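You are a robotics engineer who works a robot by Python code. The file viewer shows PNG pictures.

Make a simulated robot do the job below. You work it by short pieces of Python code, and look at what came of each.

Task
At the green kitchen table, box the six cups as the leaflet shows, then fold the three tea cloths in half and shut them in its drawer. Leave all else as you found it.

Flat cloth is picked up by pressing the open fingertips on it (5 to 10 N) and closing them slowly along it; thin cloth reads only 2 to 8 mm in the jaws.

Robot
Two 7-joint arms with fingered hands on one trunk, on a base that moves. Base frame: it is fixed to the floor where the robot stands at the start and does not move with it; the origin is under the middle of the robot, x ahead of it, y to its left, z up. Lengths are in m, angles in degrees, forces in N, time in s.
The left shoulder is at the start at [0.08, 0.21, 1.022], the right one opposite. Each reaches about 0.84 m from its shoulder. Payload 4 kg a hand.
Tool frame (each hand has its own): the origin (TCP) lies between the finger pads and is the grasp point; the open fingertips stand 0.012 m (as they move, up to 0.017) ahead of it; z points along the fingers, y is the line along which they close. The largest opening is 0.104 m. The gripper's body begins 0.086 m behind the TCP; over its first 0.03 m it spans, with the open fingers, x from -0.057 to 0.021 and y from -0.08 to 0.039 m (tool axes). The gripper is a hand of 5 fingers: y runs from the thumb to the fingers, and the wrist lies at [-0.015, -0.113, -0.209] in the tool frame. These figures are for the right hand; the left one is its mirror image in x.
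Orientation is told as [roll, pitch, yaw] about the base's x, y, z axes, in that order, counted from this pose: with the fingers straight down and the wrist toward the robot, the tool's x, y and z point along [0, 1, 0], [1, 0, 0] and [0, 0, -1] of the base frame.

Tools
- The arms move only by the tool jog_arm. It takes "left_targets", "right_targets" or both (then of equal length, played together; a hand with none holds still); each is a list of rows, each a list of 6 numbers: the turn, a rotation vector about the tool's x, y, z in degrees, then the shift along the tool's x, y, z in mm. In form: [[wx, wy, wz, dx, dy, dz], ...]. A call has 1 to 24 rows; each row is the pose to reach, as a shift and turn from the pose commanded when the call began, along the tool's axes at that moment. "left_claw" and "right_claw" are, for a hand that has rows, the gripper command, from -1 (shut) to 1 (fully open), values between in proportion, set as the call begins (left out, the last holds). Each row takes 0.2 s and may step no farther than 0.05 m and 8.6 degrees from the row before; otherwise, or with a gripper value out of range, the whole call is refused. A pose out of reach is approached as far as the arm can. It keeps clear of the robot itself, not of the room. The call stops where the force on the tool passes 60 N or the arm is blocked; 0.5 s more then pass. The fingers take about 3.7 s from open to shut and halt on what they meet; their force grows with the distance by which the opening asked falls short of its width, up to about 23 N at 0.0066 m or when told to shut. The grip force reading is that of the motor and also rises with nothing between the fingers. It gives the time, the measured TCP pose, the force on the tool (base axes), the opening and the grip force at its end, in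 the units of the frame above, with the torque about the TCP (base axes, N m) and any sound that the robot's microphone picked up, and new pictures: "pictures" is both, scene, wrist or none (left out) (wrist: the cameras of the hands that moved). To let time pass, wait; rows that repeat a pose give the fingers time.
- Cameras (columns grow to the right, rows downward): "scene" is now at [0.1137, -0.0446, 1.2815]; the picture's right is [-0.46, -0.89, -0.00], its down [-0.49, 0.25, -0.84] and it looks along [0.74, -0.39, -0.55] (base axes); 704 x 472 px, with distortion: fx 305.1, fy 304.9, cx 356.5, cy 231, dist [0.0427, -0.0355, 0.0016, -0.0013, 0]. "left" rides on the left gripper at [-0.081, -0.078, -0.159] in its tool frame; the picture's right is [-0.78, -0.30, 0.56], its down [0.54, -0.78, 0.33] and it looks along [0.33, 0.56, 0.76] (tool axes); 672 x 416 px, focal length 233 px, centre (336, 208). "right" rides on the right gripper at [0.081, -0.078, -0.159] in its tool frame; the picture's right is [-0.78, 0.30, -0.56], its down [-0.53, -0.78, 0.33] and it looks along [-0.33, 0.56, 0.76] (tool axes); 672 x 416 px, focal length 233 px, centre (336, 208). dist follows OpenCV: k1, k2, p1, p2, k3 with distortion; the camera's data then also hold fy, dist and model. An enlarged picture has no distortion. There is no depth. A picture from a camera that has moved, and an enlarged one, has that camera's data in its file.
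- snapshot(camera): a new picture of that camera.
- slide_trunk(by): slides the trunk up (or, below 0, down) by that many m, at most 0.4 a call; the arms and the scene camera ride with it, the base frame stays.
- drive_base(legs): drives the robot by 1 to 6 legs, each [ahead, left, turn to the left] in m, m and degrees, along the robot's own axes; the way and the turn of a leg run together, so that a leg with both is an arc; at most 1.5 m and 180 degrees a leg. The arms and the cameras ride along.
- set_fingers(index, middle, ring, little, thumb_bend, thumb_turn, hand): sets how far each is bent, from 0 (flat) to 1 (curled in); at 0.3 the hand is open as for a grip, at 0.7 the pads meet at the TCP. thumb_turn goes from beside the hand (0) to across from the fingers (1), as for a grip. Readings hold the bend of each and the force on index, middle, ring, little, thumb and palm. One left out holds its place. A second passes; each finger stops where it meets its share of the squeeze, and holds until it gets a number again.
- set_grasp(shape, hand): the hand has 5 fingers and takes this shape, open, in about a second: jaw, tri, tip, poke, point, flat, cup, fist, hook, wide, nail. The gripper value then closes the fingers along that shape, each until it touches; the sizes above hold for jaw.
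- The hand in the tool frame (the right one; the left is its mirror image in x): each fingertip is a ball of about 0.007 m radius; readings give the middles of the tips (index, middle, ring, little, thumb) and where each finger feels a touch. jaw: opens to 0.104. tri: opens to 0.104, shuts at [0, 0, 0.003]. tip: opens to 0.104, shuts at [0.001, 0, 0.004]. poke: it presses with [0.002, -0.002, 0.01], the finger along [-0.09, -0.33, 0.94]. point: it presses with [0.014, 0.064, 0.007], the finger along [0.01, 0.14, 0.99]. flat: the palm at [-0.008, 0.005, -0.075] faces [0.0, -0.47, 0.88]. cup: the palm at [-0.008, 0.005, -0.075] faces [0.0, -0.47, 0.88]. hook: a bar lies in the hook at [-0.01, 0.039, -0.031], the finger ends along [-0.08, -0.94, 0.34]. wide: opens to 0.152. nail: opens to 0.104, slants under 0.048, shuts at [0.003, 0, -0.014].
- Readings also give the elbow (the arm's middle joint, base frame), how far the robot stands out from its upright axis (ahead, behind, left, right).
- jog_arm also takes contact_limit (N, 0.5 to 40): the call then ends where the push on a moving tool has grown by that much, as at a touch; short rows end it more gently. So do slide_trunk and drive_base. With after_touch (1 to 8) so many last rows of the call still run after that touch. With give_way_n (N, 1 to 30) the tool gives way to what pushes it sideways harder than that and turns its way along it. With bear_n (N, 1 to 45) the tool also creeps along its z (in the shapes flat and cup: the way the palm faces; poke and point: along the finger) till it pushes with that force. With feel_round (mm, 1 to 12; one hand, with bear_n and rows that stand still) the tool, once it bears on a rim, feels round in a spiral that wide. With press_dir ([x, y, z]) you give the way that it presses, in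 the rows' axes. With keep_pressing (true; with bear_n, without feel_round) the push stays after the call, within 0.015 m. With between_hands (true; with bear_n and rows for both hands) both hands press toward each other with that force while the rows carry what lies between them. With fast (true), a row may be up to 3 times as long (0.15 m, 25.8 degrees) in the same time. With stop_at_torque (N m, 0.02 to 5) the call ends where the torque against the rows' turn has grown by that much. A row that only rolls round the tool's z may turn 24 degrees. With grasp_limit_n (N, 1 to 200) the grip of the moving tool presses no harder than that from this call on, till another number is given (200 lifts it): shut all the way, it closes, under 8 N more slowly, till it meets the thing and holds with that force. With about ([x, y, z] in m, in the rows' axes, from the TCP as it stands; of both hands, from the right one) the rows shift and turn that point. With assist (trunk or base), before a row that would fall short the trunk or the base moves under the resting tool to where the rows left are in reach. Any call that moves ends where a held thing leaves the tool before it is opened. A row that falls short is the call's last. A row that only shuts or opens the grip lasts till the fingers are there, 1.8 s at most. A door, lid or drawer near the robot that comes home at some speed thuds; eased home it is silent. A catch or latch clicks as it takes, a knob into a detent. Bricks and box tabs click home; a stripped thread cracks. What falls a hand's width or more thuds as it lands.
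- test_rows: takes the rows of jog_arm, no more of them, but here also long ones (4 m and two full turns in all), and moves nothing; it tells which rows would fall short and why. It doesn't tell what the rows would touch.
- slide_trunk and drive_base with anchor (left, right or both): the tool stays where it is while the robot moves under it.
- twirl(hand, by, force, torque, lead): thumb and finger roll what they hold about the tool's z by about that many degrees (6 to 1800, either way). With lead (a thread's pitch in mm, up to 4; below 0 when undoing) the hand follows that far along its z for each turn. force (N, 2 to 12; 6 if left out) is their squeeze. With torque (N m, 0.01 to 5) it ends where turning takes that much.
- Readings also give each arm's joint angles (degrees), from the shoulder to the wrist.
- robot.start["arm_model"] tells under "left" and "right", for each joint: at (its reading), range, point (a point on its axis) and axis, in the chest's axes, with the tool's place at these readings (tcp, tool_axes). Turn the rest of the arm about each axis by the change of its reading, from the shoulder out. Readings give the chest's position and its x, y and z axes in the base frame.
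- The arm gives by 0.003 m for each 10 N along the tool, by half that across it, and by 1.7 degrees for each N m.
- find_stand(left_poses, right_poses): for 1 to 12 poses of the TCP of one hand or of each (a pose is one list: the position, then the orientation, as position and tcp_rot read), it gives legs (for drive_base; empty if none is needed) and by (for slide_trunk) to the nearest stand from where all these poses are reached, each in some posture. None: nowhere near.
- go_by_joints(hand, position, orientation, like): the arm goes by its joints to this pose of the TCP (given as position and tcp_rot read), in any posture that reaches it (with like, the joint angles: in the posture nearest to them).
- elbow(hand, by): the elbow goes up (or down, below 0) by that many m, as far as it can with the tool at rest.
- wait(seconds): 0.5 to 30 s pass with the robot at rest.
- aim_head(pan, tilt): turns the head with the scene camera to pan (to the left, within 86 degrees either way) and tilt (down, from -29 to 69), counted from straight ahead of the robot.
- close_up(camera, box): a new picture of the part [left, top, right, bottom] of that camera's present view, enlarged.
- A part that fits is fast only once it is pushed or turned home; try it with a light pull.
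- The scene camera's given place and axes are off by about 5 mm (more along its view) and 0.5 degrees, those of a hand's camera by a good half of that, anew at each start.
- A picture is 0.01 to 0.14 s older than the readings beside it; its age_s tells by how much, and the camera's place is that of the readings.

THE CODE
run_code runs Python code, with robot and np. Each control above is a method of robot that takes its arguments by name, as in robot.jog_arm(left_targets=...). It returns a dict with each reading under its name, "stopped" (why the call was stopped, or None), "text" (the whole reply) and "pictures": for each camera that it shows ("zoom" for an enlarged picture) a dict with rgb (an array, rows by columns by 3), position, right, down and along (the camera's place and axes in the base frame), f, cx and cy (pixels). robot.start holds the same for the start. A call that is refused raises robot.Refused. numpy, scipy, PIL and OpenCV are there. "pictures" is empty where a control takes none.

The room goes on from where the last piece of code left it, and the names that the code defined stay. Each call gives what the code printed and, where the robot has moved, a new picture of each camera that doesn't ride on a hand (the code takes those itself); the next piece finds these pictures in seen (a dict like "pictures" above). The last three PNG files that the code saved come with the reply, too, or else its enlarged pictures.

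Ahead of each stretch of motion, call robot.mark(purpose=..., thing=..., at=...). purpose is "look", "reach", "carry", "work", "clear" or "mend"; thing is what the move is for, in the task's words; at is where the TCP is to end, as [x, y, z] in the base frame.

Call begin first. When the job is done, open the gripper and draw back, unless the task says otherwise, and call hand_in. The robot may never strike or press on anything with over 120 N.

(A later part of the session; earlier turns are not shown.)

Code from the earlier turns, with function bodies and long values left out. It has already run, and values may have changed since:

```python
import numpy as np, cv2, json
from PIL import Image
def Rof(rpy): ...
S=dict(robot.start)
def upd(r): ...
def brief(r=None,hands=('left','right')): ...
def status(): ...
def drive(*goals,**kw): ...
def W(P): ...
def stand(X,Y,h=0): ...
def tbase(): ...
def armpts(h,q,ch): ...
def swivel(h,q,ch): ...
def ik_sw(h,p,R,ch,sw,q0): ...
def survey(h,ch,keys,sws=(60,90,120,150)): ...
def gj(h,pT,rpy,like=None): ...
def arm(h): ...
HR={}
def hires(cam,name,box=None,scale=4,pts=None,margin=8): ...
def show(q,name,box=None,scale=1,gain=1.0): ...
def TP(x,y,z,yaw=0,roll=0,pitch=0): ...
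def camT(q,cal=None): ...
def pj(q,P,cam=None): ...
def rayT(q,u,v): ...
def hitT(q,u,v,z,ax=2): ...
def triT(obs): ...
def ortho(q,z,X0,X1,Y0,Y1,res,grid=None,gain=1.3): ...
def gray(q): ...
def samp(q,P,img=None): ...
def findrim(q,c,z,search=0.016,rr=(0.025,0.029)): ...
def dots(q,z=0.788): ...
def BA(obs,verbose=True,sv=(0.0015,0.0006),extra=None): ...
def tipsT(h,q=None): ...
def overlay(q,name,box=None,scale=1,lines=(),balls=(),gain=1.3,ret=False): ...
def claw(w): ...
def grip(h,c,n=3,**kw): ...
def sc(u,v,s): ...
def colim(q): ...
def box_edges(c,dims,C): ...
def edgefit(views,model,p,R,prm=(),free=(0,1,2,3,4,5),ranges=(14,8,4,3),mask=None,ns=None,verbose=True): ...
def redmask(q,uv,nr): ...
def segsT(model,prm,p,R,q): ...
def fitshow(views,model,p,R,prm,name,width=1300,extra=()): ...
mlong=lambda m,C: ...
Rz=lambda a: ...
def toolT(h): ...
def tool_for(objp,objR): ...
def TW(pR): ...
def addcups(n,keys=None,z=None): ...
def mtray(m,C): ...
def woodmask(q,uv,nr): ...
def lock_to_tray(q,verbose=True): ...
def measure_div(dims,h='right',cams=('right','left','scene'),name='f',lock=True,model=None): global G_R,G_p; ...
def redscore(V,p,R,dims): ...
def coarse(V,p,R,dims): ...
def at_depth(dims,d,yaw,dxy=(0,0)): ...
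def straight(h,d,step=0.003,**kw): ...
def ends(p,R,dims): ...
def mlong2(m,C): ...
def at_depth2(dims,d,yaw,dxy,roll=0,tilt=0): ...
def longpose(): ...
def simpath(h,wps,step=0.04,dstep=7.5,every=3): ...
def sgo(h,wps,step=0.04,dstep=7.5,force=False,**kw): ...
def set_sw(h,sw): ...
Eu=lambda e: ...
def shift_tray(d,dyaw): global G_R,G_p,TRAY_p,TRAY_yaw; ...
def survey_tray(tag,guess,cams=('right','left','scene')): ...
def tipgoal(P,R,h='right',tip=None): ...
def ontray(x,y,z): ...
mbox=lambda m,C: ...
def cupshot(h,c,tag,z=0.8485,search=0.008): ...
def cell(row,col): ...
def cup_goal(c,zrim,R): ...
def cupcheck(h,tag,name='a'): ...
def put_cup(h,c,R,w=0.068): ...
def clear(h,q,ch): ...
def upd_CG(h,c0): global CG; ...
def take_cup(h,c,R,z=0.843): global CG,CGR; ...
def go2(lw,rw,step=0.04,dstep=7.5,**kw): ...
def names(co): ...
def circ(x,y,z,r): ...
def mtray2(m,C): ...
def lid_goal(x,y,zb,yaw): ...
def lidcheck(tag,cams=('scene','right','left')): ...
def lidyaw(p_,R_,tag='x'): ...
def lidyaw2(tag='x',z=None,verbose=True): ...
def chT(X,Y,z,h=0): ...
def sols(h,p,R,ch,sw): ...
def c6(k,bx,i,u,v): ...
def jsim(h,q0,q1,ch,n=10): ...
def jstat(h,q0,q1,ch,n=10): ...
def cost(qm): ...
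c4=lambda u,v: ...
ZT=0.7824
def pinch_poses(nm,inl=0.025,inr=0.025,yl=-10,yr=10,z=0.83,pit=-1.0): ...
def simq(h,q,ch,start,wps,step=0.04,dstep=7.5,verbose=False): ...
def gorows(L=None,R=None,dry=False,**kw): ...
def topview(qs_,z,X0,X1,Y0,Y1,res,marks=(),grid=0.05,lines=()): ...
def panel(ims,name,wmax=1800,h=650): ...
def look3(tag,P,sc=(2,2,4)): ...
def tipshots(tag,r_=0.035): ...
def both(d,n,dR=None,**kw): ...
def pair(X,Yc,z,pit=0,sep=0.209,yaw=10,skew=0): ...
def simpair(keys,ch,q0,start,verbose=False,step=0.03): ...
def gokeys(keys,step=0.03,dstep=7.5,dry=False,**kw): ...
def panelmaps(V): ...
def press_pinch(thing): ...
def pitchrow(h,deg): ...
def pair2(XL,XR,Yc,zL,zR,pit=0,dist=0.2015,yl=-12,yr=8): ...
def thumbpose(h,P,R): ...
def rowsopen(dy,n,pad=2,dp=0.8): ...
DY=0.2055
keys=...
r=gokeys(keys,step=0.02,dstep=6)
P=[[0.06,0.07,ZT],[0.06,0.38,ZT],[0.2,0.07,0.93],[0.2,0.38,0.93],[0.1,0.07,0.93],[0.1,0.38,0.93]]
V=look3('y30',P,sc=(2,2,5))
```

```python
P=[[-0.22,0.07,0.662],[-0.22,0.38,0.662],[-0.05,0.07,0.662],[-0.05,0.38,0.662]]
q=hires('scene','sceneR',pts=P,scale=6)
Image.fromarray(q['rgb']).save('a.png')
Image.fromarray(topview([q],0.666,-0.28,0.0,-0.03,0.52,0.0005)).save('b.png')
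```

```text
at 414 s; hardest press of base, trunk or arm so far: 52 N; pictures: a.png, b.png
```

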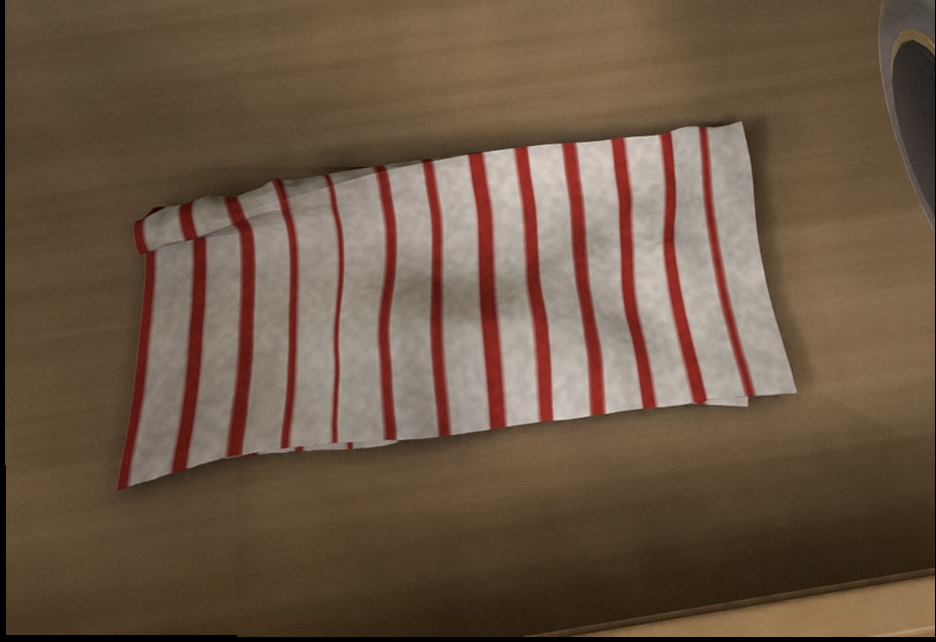

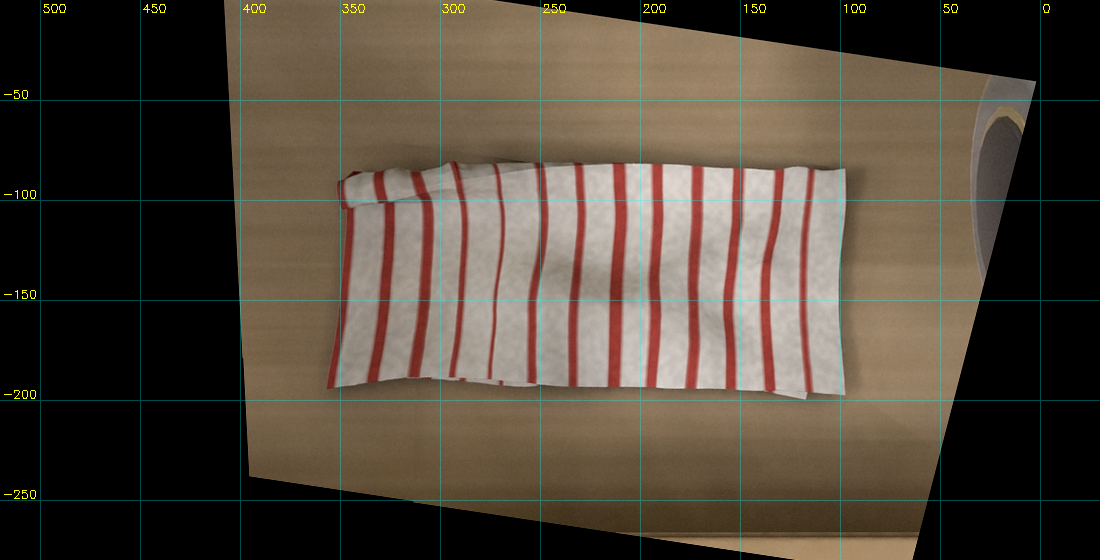

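```python
Yc=0.226
def laykeys(Xh,DY,Yc,zf=0.0,yl=-10,yr=8,hang=0.11):
    z0=0.662+zf
    return [pair2(Xh+0.06,Xh+0.06,Yc,0.88,0.88,-14,DY,yl,yr),pair2(Xh,Xh,Yc,z0+hang+0.025,z0+hang+0.025,-10,DY,yl,yr),pair2(Xh,Xh,Yc,z0+hang,z0+hang,-8,DY,yl,yr),pair2(Xh+0.05,Xh+0.05,Yc,z0+0.064,z0+0.064,2,DY,yl,yr),pair2(Xh+0.1,Xh+0.1,Yc,z0+0.026,z0+0.026,12,DY,yl,yr)]
q0=[S['left_joint angles'],S['right_joint angles']]
bx=tbase()[0]
for X,z in[(-0.66,1.162),(-0.70,1.162),(-0.70,1.2),(-0.72,1.162),(-0.66,1.24)]:
    st=[(toolT(h)[0]+np.array([X-bx,0,z-1.162]),toolT(h)[1]) for h in('left','right')]
    print(X,z); simpair(laykeys(-0.235,DY,Yc),chT(X,0.208,z),q0,st)
```

```text
-0.66 1.162
left [  36.   57. -102.   74.   43.  -51.   46.] {'err': 0.0, 'marg': 26, 'j6': 51, 'jump': 11, 'clear': (0.322, 'cam-leaf')}
right [-15.  21.   1.  73.  -1. -69.   6.] {'err': 0.0, 'marg': 30, 'j6': 63, 'jump': 11, 'clear': (0.14, 'hand-leaf')}
-0.7 1.162
left [ 29.  59. -98.  63.  49. -48.  39.] {'err': 0.0, 'marg': 35, 'j6': 48, 'jump': 13, 'clear': (0.322, 'cam-leaf')}
right [-13.  29.   1.  62.  -1. -66.   5.] {'err': 0.0, 'marg': 31, 'j6': 63, 'jump': 13, 'clear': (0.14, 'hand-leaf')}
-0.7 1.2
left [ 27.  56. -99.  57.  49. -43.  38.] {'err': 0.0, 'marg': 31, 'j6': 43, 'jump': 13, 'clear': (0.322, 'cam-leaf')}
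right [-13.  29.   1.  55.  -1. -59.   5.] {'err': 0.0, 'marg': 32, 'j6': 56, 'jump': 13, 'clear': (0.14, 'hand-leaf')}
-0.72 1.162
left [ 26.  60. -96.  58.  53. -47.  35.] {'err': 0.0, 'marg': 38, 'j6': 47, 'jump': 13, 'clear': (0.322, 'cam-leaf')}
right [-13.  33.   2.  56.  -1. -64.   4.] {'err': 0.0, 'marg': 32, 'j6': 63, 'jump': 13, 'clear': (0.14, 'hand-leaf')}
-0.66 1.24
left [  30.   51. -104.   59.   41.  -40.   45.] {'err': 0.0, 'marg': 19, 'j6': 40, 'jump': 14, 'clear': (0.322, 'cam-leaf')}
right [-15.  21.   2.  58.  -2. -54.   7.] {'err': 0.0, 'marg': 32, 'j6': 47, 'jump': 12, 'clear': (0.14, 'hand-leaf')}
at 414 s; hardest press of base, trunk or arm so far: 52 N; pictures: none, as the robot has not moved
```

```python
robot.mark(purpose="carry",thing="yellow tea cloth",at=list(W([-0.135,0.124,0.688])))
r=drive(stand(-0.66,0.208,0))
if r['stopped'] is None:
    K=laykeys(-0.232,DY,Yc)
    r=gokeys(K[:2],step=0.025)
    P=[[-0.29,0.07,0.662],[-0.29,0.38,0.662],[-0.08,0.07,0.662],[-0.08,0.38,0.662],[-0.23,0.07,0.82],[-0.23,0.38,0.82]]
    V=look3('y31',P,sc=(2,2,4))
```

```text
left p [1.309, -0.5277, 0.9208] rot [-0.3, 0.1, 174.0] F [-0.2, 0.5, -0.2] w 0.0031 gf 14.9 ff [0.0, 0.1, 0.1, 0.0, 0.1, 0.0]
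right p [1.2941, -0.3219, 0.9213] rot [0.3, -0.1, -167.7] F [-0.7, 0.2, -1.3] w 0.0017 gf 15.1 ff [0.0, 0.0, 0.0, 0.0, 0.0, 0.0]
  > hardest press of base, trunk or arm so far: 52 N
  > stops so far: 1
t 415.6 base [1.951, -0.3671, -176.6] out [0.69, 0.27, 0.44, 0.29] chest [1.9441, -0.3656, 1.1619] trunk [-0.537, 0.303] head [-8.1, 52.0]
left {'clear': (0.352, 'hand-leaf'), 'err': 0.0, 'margin': 28, 'j6': 65, 'jump': 8, 'sw': 65, 'n': 11, 'ok': True}
right {'clear': (0.158, 'hand-leaf'), 'err': 0.0, 'margin': 30, 'j6': 64, 'jump': 8, 'sw': -1, 'n': 11, 'ok': True}
every row is in reach
left p [1.5288, -0.5136, 0.7967] rot [1.9, -10.1, 173.6] F [0.4, 0.5, -0.3] w 0.0031 gf 15.3 ff [0.0, 0.0, 0.0, 0.1, 0.1, 0.0]
right p [1.517, -0.309, 0.7963] rot [-1.4, -9.8, -168.2] F [-1.1, -1.9, 0.1] w 0.0 gf 15.0 ff [0.1, 0.1, 0.1, 0.0, 0.0, 0.0]
  > left joints allow a turn about the tool's z of: [70.0, -70.0]
  > right joints allow a turn about the tool's z of: [80.0, -250.0]
  > hardest press of base, trunk or arm so far: 52 N
  > stops so far: 1
left T [-0.2318  0.3286  0.7967] [  1.9 -10.1 -10. ] q [  64.1   51.3 -119.4  118.    -0.2  -64.8   65.8] sw 63 elbow [-0.49  0.64  0.98] (0.42, 'hand-leaf')
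right T [-0.2328  0.1237  0.7963] [-1.4 -9.8  8.2] q [-20.2  -6.8  -4.9 115.9 -15.3 -64.5  17.3] sw -1 elbow [-0.63 -0.02  0.87] (0.274, 'hand-leaf')
at 419 s; hardest press of base, trunk or arm so far: 52 N; pictures: scene, a.png, b.png
```

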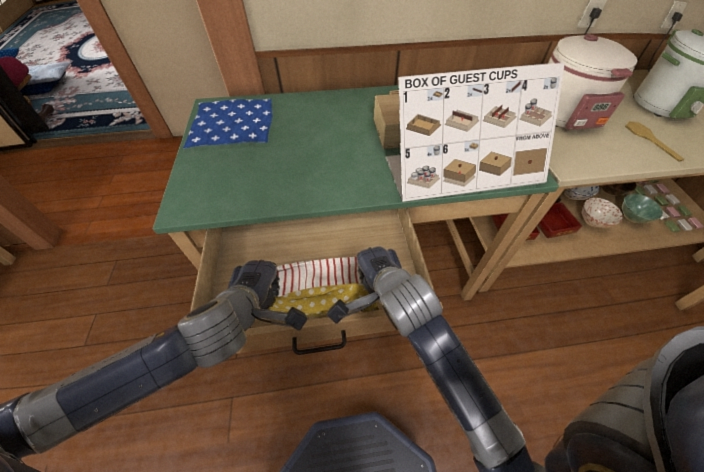

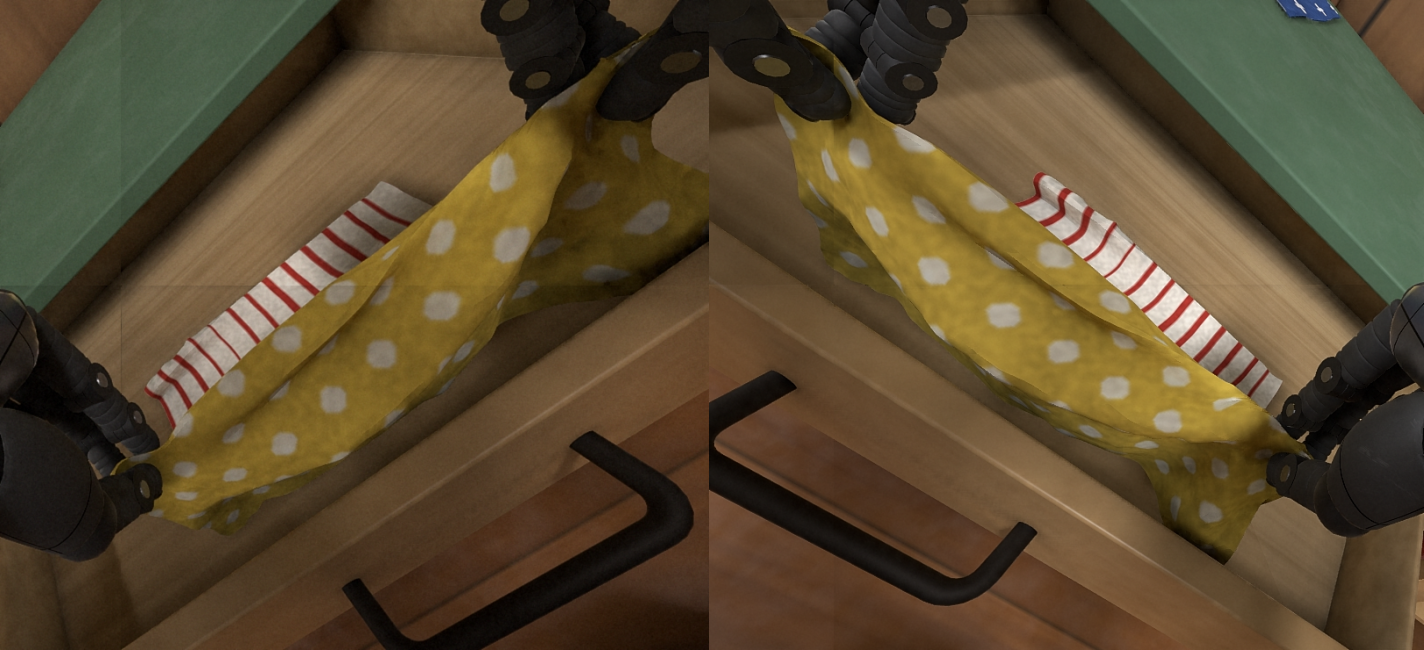

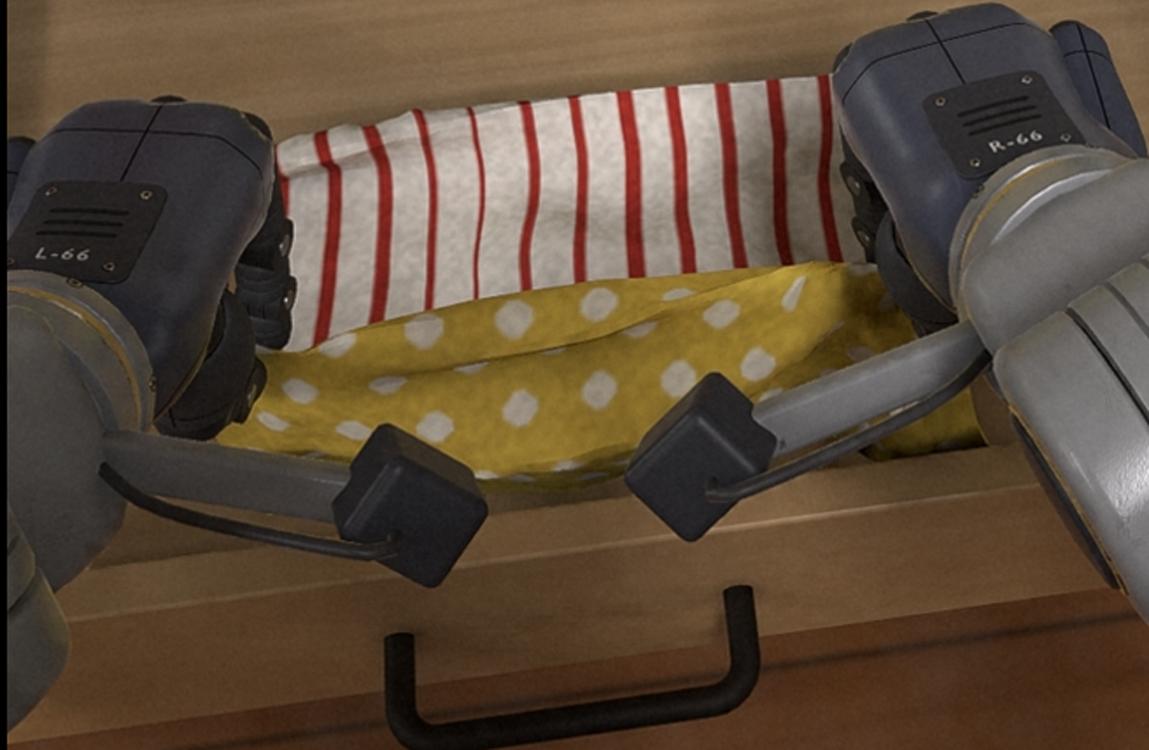

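```python
K=[pair2(-0.229,-0.229,Yc,0.773,0.770,-8,DY,-10,8),pair2(-0.182,-0.184,Yc,0.728,0.726,2,DY,-10,8),pair2(-0.128,-0.133,Yc,0.690,0.690,12,DY,-10,8)]
r=gokeys(K,step=0.018,dstep=5)
P=[[-0.27,0.07,0.662],[-0.27,0.38,0.662],[-0.07,0.07,0.662],[-0.07,0.38,0.662],[-0.12,0.07,0.72],[-0.12,0.38,0.72]]
V=look3('y32',P,sc=(2,2,4))
Image.fromarray(topview(V,0.666,-0.28,-0.04,0.07,0.39,0.0005,grid=0.05)).save('c.png')
```

```text
left {'clear': (0.318, 'cam-leaf'), 'err': 0.0, 'margin': 28, 'j6': 51, 'jump': 7, 'sw': 76, 'n': 9, 'ok': True}
right {'clear': (0.139, 'hand-leaf'), 'err': 0.0, 'margin': 34, 'j6': 62, 'jump': 7, 'sw': 0, 'n': 9, 'ok': True}
every row is in reach
left p [1.4261, -0.5197, 0.6899] rot [-2.2, 12.1, 173.0] F [1.2, 0.3, 0.0] w 0.0029 gf 14.9 ff [0.0, 0.0, 0.0, 0.0, 0.0, 0.0]
right p [1.4158, -0.3149, 0.69] rot [1.9, 11.6, -168.2] F [-0.6, -0.5, 0.2] w 0.0 gf 14.9 ff [0.1, 0.1, 0.0, 0.0, 0.1, 0.0]
  > left joints allow a turn about the tool's z of: [90.0, -100.0]
  > right joints allow a turn about the tool's z of: [100.0, -90.0]
  > hardest press of base, trunk or arm so far: 52 N
  > stops so far: 1
left T [-0.129   0.3283  0.6899] [ -2.2  12.1 -10.6] q [  35.2   57.4 -100.9   72.7   44.3  -50.9   43.7] sw 77 elbow [-0.38  0.58  1.  ] (0.32, 'cam-leaf')
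right T [-0.1314  0.1233  0.69  ] [ 1.9 11.6  8.2] q [-14.1  22.    0.3  72.3  -1.2 -68.7   6.7] sw -0 elbow [-0.49  0.02  0.88] (0.139, 'hand-leaf')
at 422 s; hardest press of base, trunk or arm so far: 52 N; pictures: scene, a.png, b.png, c.png
```

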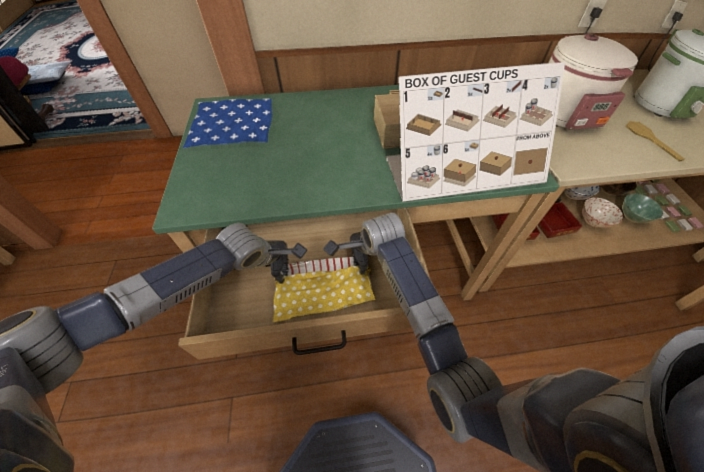

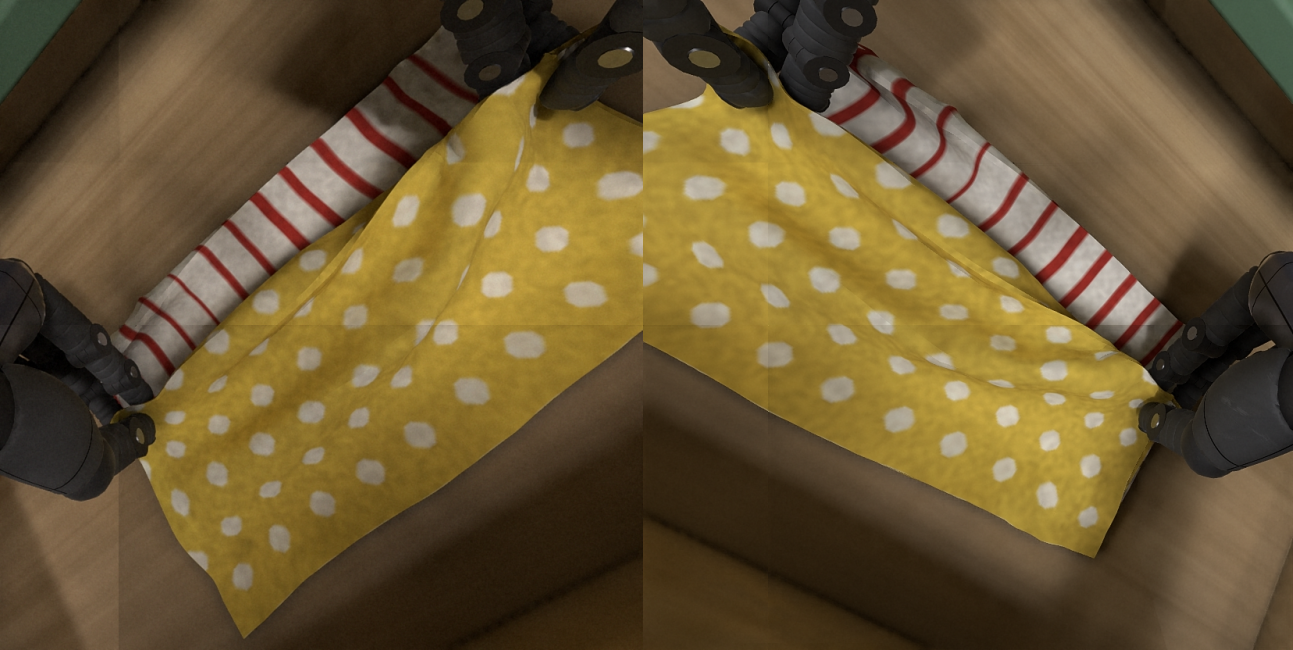

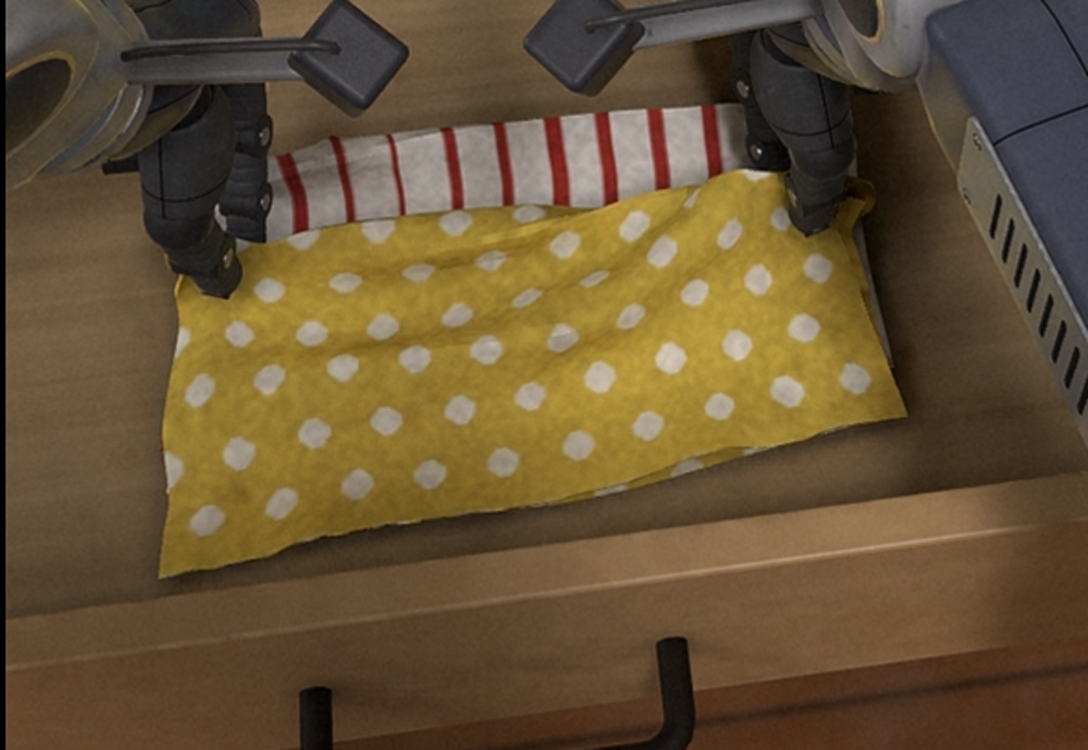

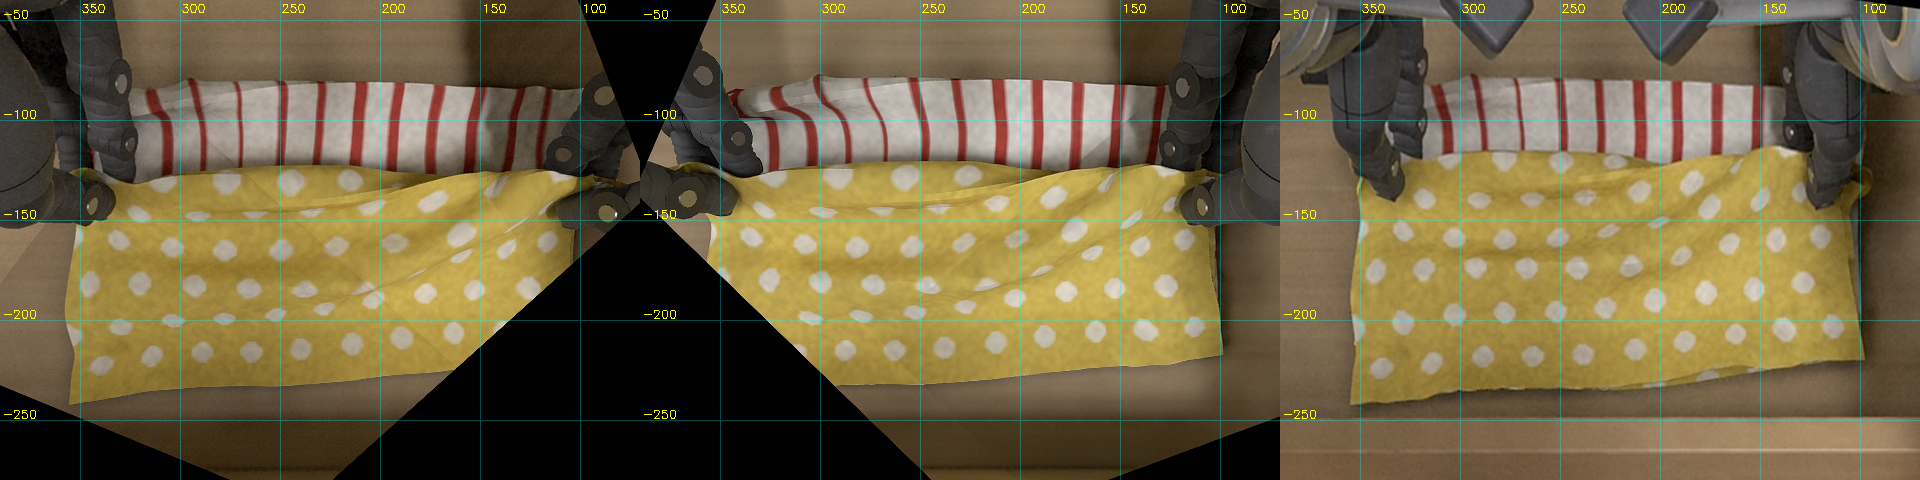

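```python
P=[[-0.125,0.26,0.662],[-0.125,0.37,0.662],[-0.06,0.26,0.69],[-0.06,0.37,0.69]]
V2=look3('y32b',P,sc=(6,6,6))
Vo=[HR['lefty31'],HR['righty31'],HR['sceneR'],V2[1]]
Image.fromarray(np.vstack([topview(Vo,z,-0.14,-0.06,0.25,0.37,0.00025,grid=0.02) for z in(0.666,0.674,0.682)])).save('c.png')
```

```text
at 422 s; hardest press of base, trunk or arm so far: 52 N; pictures: a.png, b.png, c.png
```

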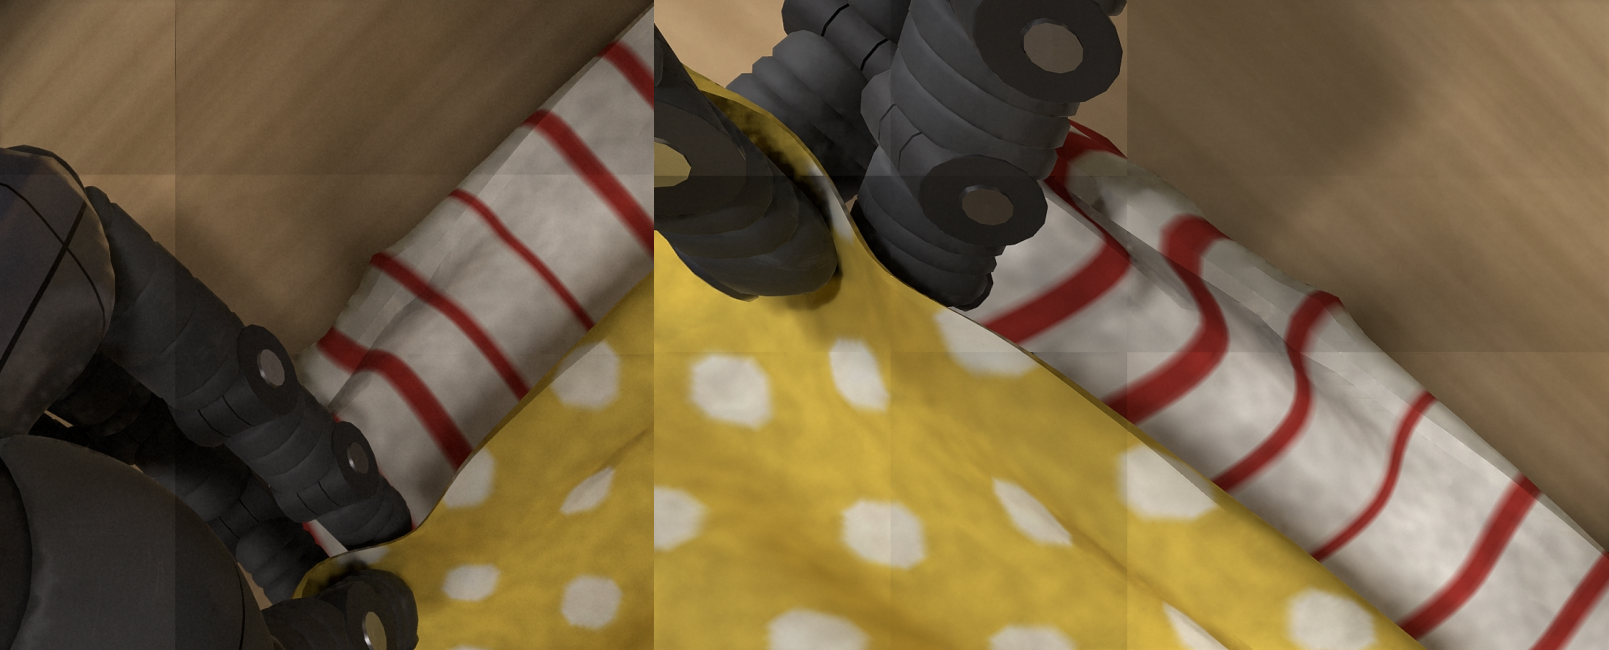

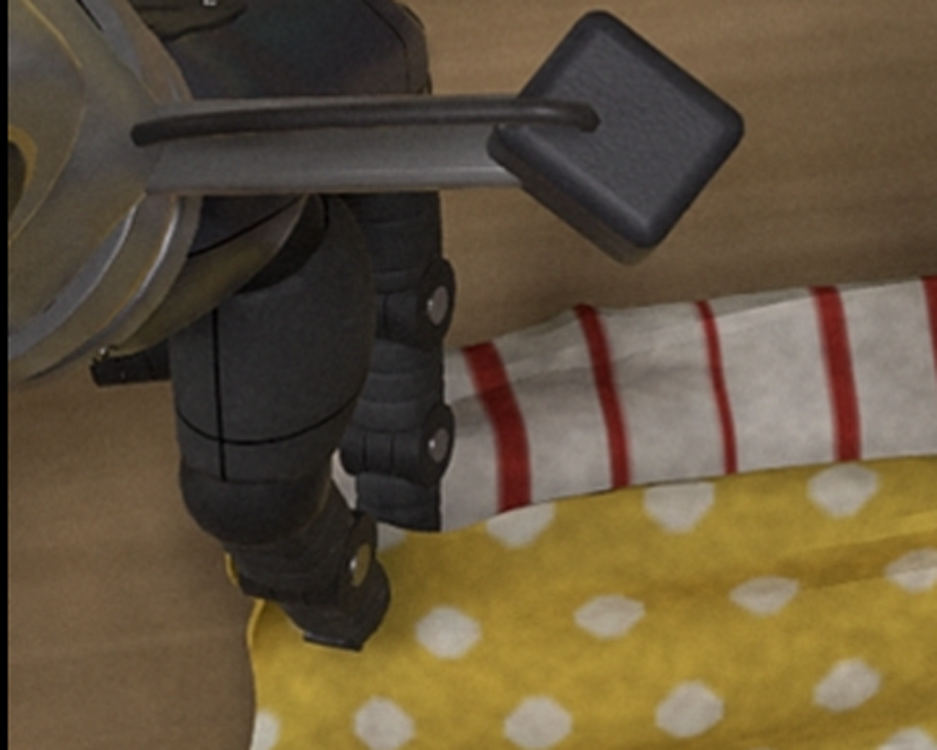

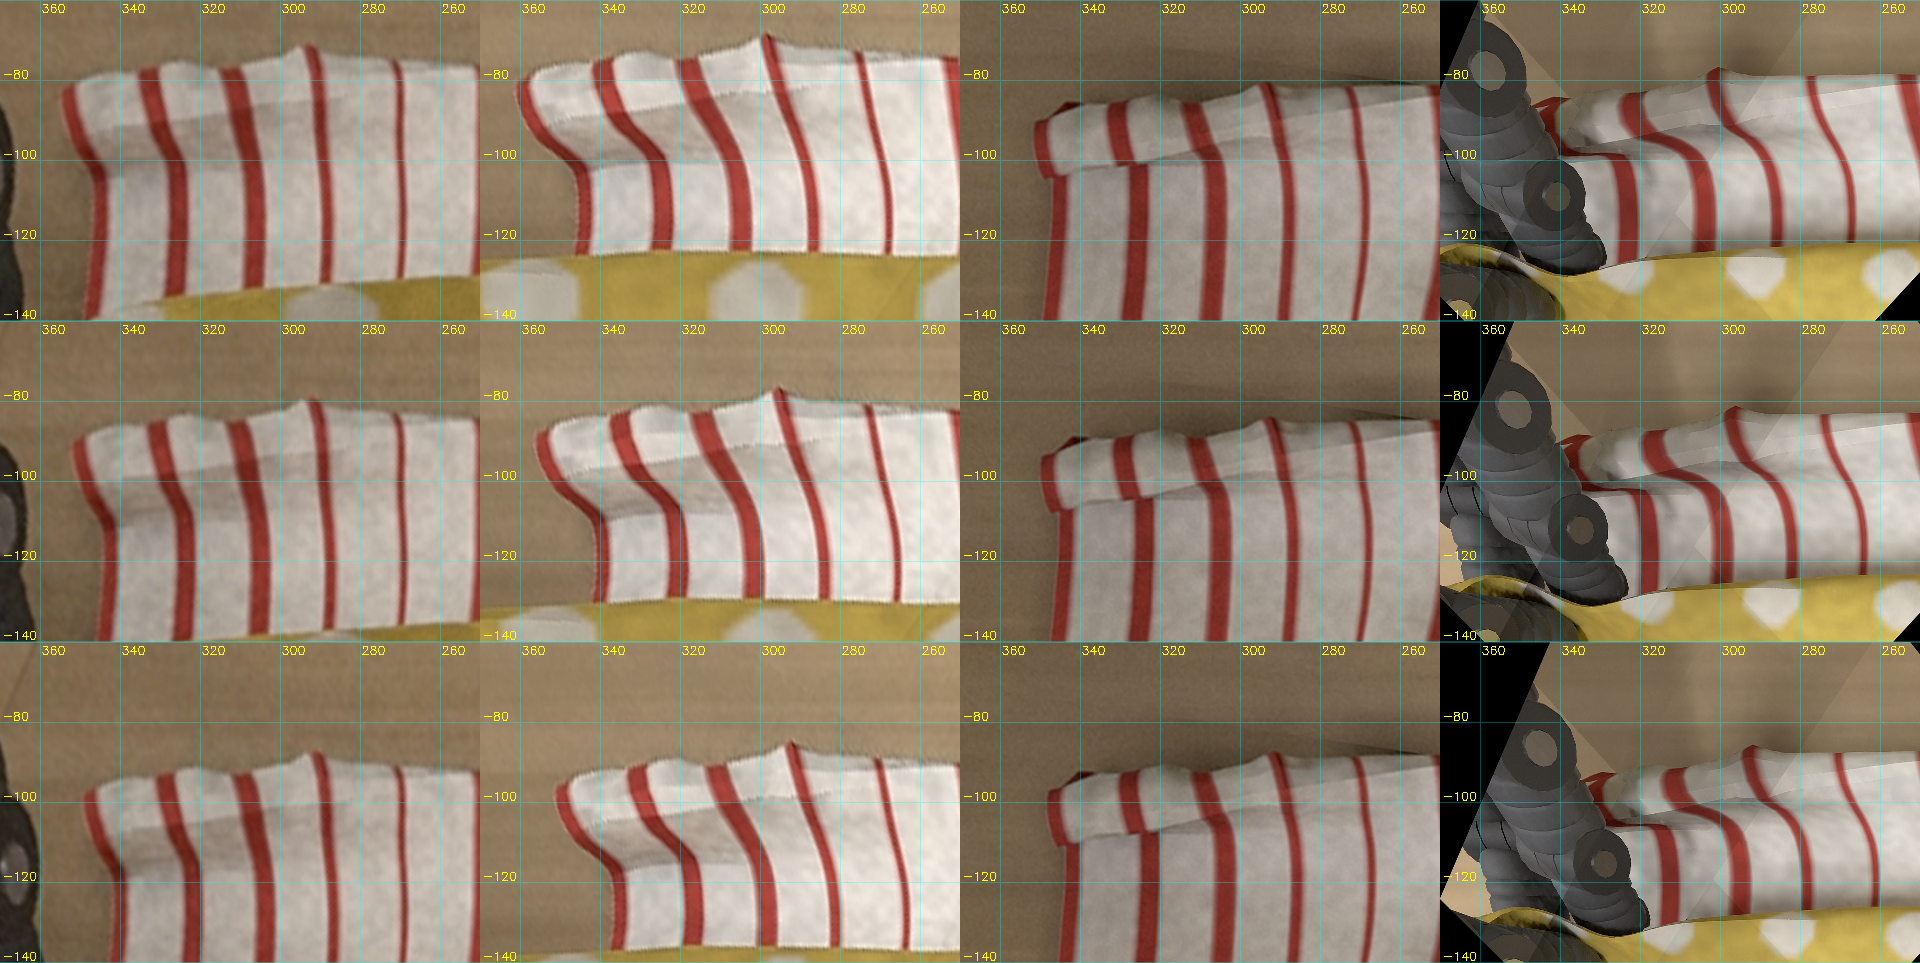

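```python
robot.mark(purpose="clear",thing="yellow tea cloth",at=list(W([-0.13,0.124,0.75])))
pL,RL_=toolT('left'); pR,RR_=toolT('right')
n=13
L=[TW((pL+np.array([0.010,0.007,-0.002])*min(1,max(0,(i-3)/8)),RL_)) for i in range(n)]
R_=[TW((pR,RR_))]*n
r=gorows(L,R_,left_claw=claw(0.068),right_claw=claw(0.04))
print(tipsT('left')[[0,1,4]],tipsT('right')[[0,1,4]])
P=[[-0.27,0.07,0.662],[-0.27,0.38,0.662],[-0.05,0.07,0.662],[-0.05,0.38,0.662],[-0.12,0.07,0.72],[-0.12,0.38,0.72]]
V=look3('y33',P,sc=(2,2,4))
Image.fromarray(topview(V,0.666,-0.28,-0.04,0.07,0.39,0.0005,grid=0.05)).save('c.png')
```

```text
every row is in reach
left p [1.4163, -0.5271, 0.6878] rot [-2.2, 12.1, 173.0] F [1.1, -0.9, 1.0] w 0.0665 gf 0.0 ff [0.0, 0.0, 0.0, 0.1, 0.0, 0.0]
right p [1.4156, -0.3148, 0.6903] rot [1.9, 11.6, -168.2] F [-0.3, -0.4, 0.3] w 0.0398 gf 0.1 ff [0.0, 0.1, 0.1, 0.1, 0.0, 0.1]
  > left joints allow a turn about the tool's z of: [80.0, -100.0]
  > right joints allow a turn about the tool's z of: [100.0, -90.0]
  > hardest press of base, trunk or arm so far: 52 N
  > stops so far: 1
left T [-0.1187  0.3351  0.6878] [ -2.2  12.1 -10.6] q [  34.6   57.7 -100.1   70.    46.2  -49.8   41. ] sw 77 elbow [-0.38  0.58  1.  ] (0.319, 'cam-leaf')
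right T [-0.1312  0.1232  0.6903] [ 1.9 11.6  8.2] q [-14.1  22.    0.3  72.3  -1.1 -68.7   6.7] sw -0 elbow [-0.49  0.02  0.88] (0.139, 'hand-leaf')
[[-0.0812  0.3191  0.6761]
 [-0.0786  0.3366  0.6739]
 [-0.1599  0.3425  0.6933]] [[-0.1059  0.1353  0.681 ]
 [-0.105   0.1179  0.6807]
 [-0.1594  0.1189  0.6928]]
at 426 s; hardest press of base, trunk or arm so far: 52 N; pictures: scene, a.png, b.png, c.png
```

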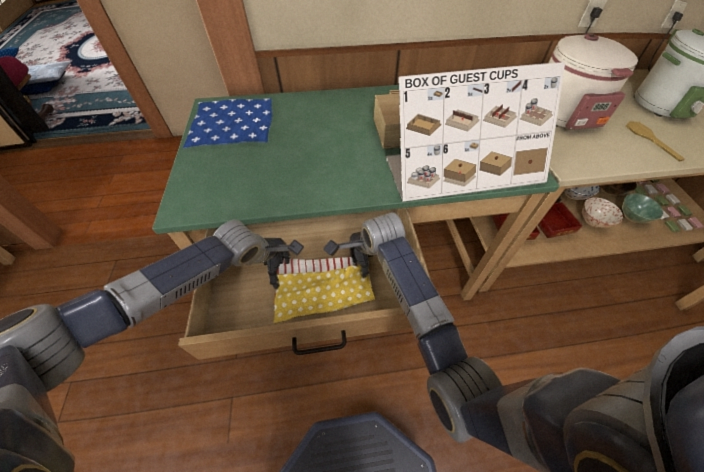

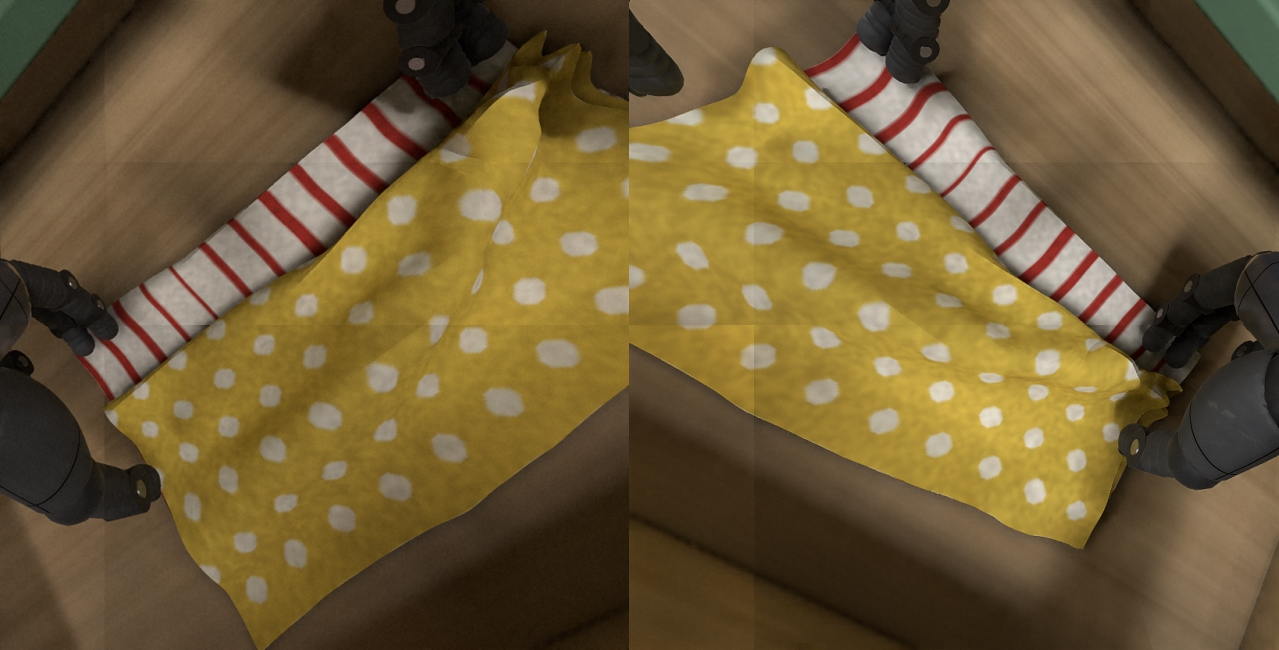

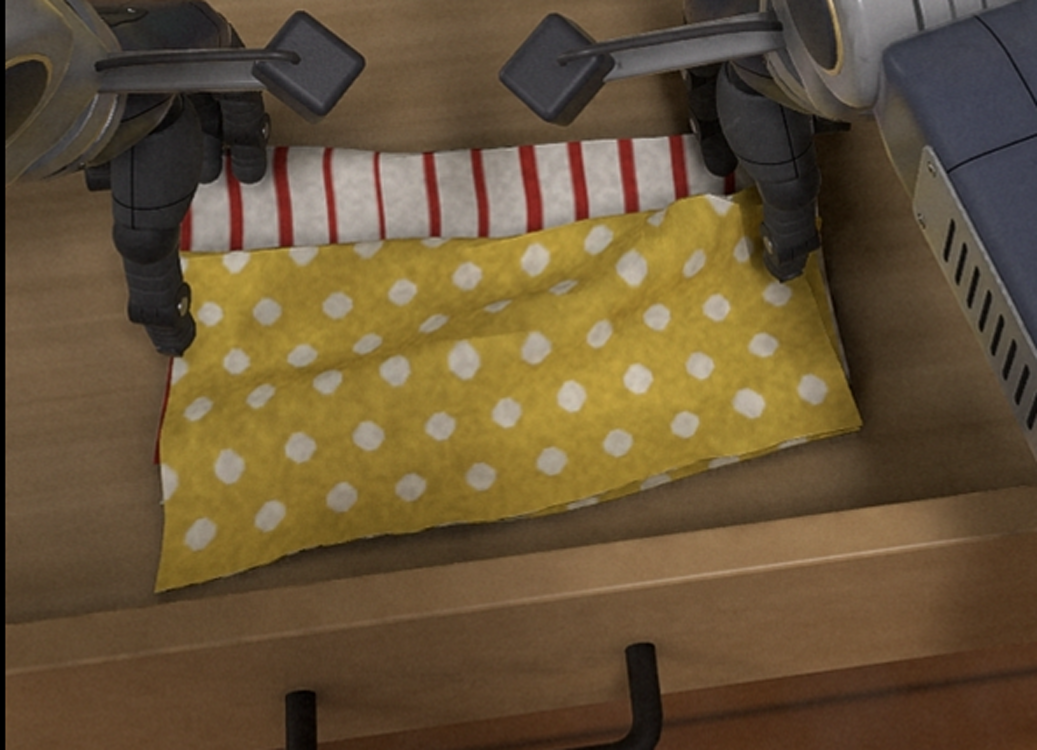

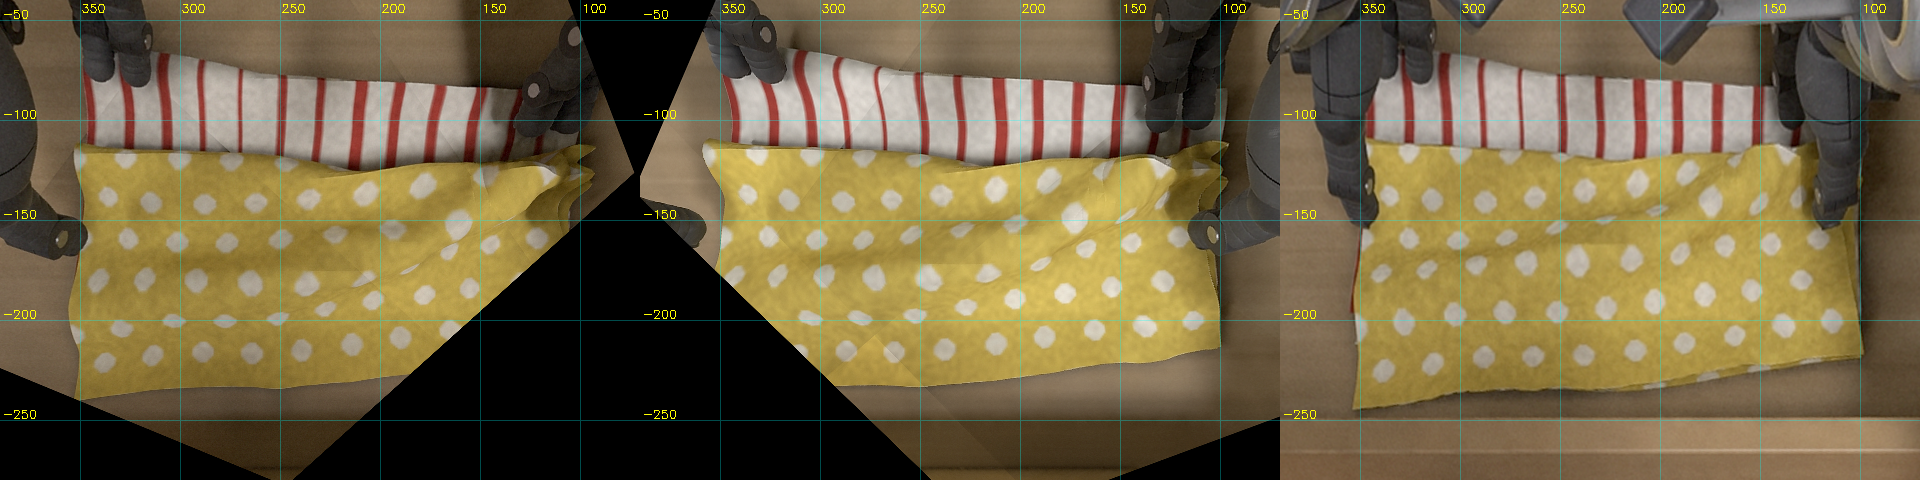

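```python
pL,RL_=toolT('left'); pR,RR_=toolT('right')
keys=[((pL+[0,0,0.02],RL_),(pR+[0.006,0,0.02],RR_)),((pL+[-0.008,0,0.045],Rof([-1,7,-10])),(pR+[0.003,0,0.042],Rof([1,8,8])))]
r=gokeys(keys,step=0.02,dstep=6,left_claw=claw(0.05))
P=[[-0.27,0.07,0.662],[-0.27,0.38,0.662],[-0.05,0.07,0.662],[-0.05,0.38,0.662],[-0.12,0.07,0.72],[-0.12,0.38,0.72]]
V=look3('y34',P,sc=(2,2,4))
Image.fromarray(topview(V,0.666,-0.28,-0.04,0.07,0.39,0.0005,grid=0.05)).save('c.png')
```

```text
left {'clear': (0.321, 'cam-leaf'), 'err': 0.0, 'margin': 46, 'j6': 52, 'jump': 5, 'sw': 76, 'n': 3, 'ok': True}
right {'clear': (0.134, 'hand-leaf'), 'err': 0.0, 'margin': 42, 'j6': 71, 'jump': 4, 'sw': 0, 'n': 3, 'ok': True}
every row is in reach
left p [1.4237, -0.527, 0.733] rot [-1.1, 6.9, 173.6] F [0.1, -0.5, -0.4] w 0.0492 gf 0.0 ff [0.0, 0.0, 0.0, 0.0, 0.0, 0.1]
right p [1.4132, -0.315, 0.732] rot [0.9, 8.2, -168.5] F [0.2, 0.4, 0.5] w 0.0398 gf 0.0 ff [0.0, 0.1, 0.1, 0.0, 0.1, 0.0]
  > left joints allow a turn about the tool's z of: [110.0, -130.0]
  > right joints allow a turn about the tool's z of: [110.0, -110.0]
  > hardest press of base, trunk or arm so far: 52 N
  > stops so far: 1
left T [-0.1261  0.3355  0.733 ] [ -1.1   6.9 -10. ] q [  40.1   60.4 -101.5   82.5   39.   -53.5   48.9] sw 77 elbow [-0.39  0.6   1.02] (0.343, 'cam-leaf')
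right T [-0.1288  0.1232  0.732 ] [0.9 8.2 7.9] q [-14.5  21.4  -0.2  80.4  -2.7 -72.9   7.3] sw 0 elbow [-0.49  0.02  0.87] (0.146, 'hand-leaf')
at 427 s; hardest press of base, trunk or arm so far: 52 N; pictures: scene, a.png, b.png, c.png
```

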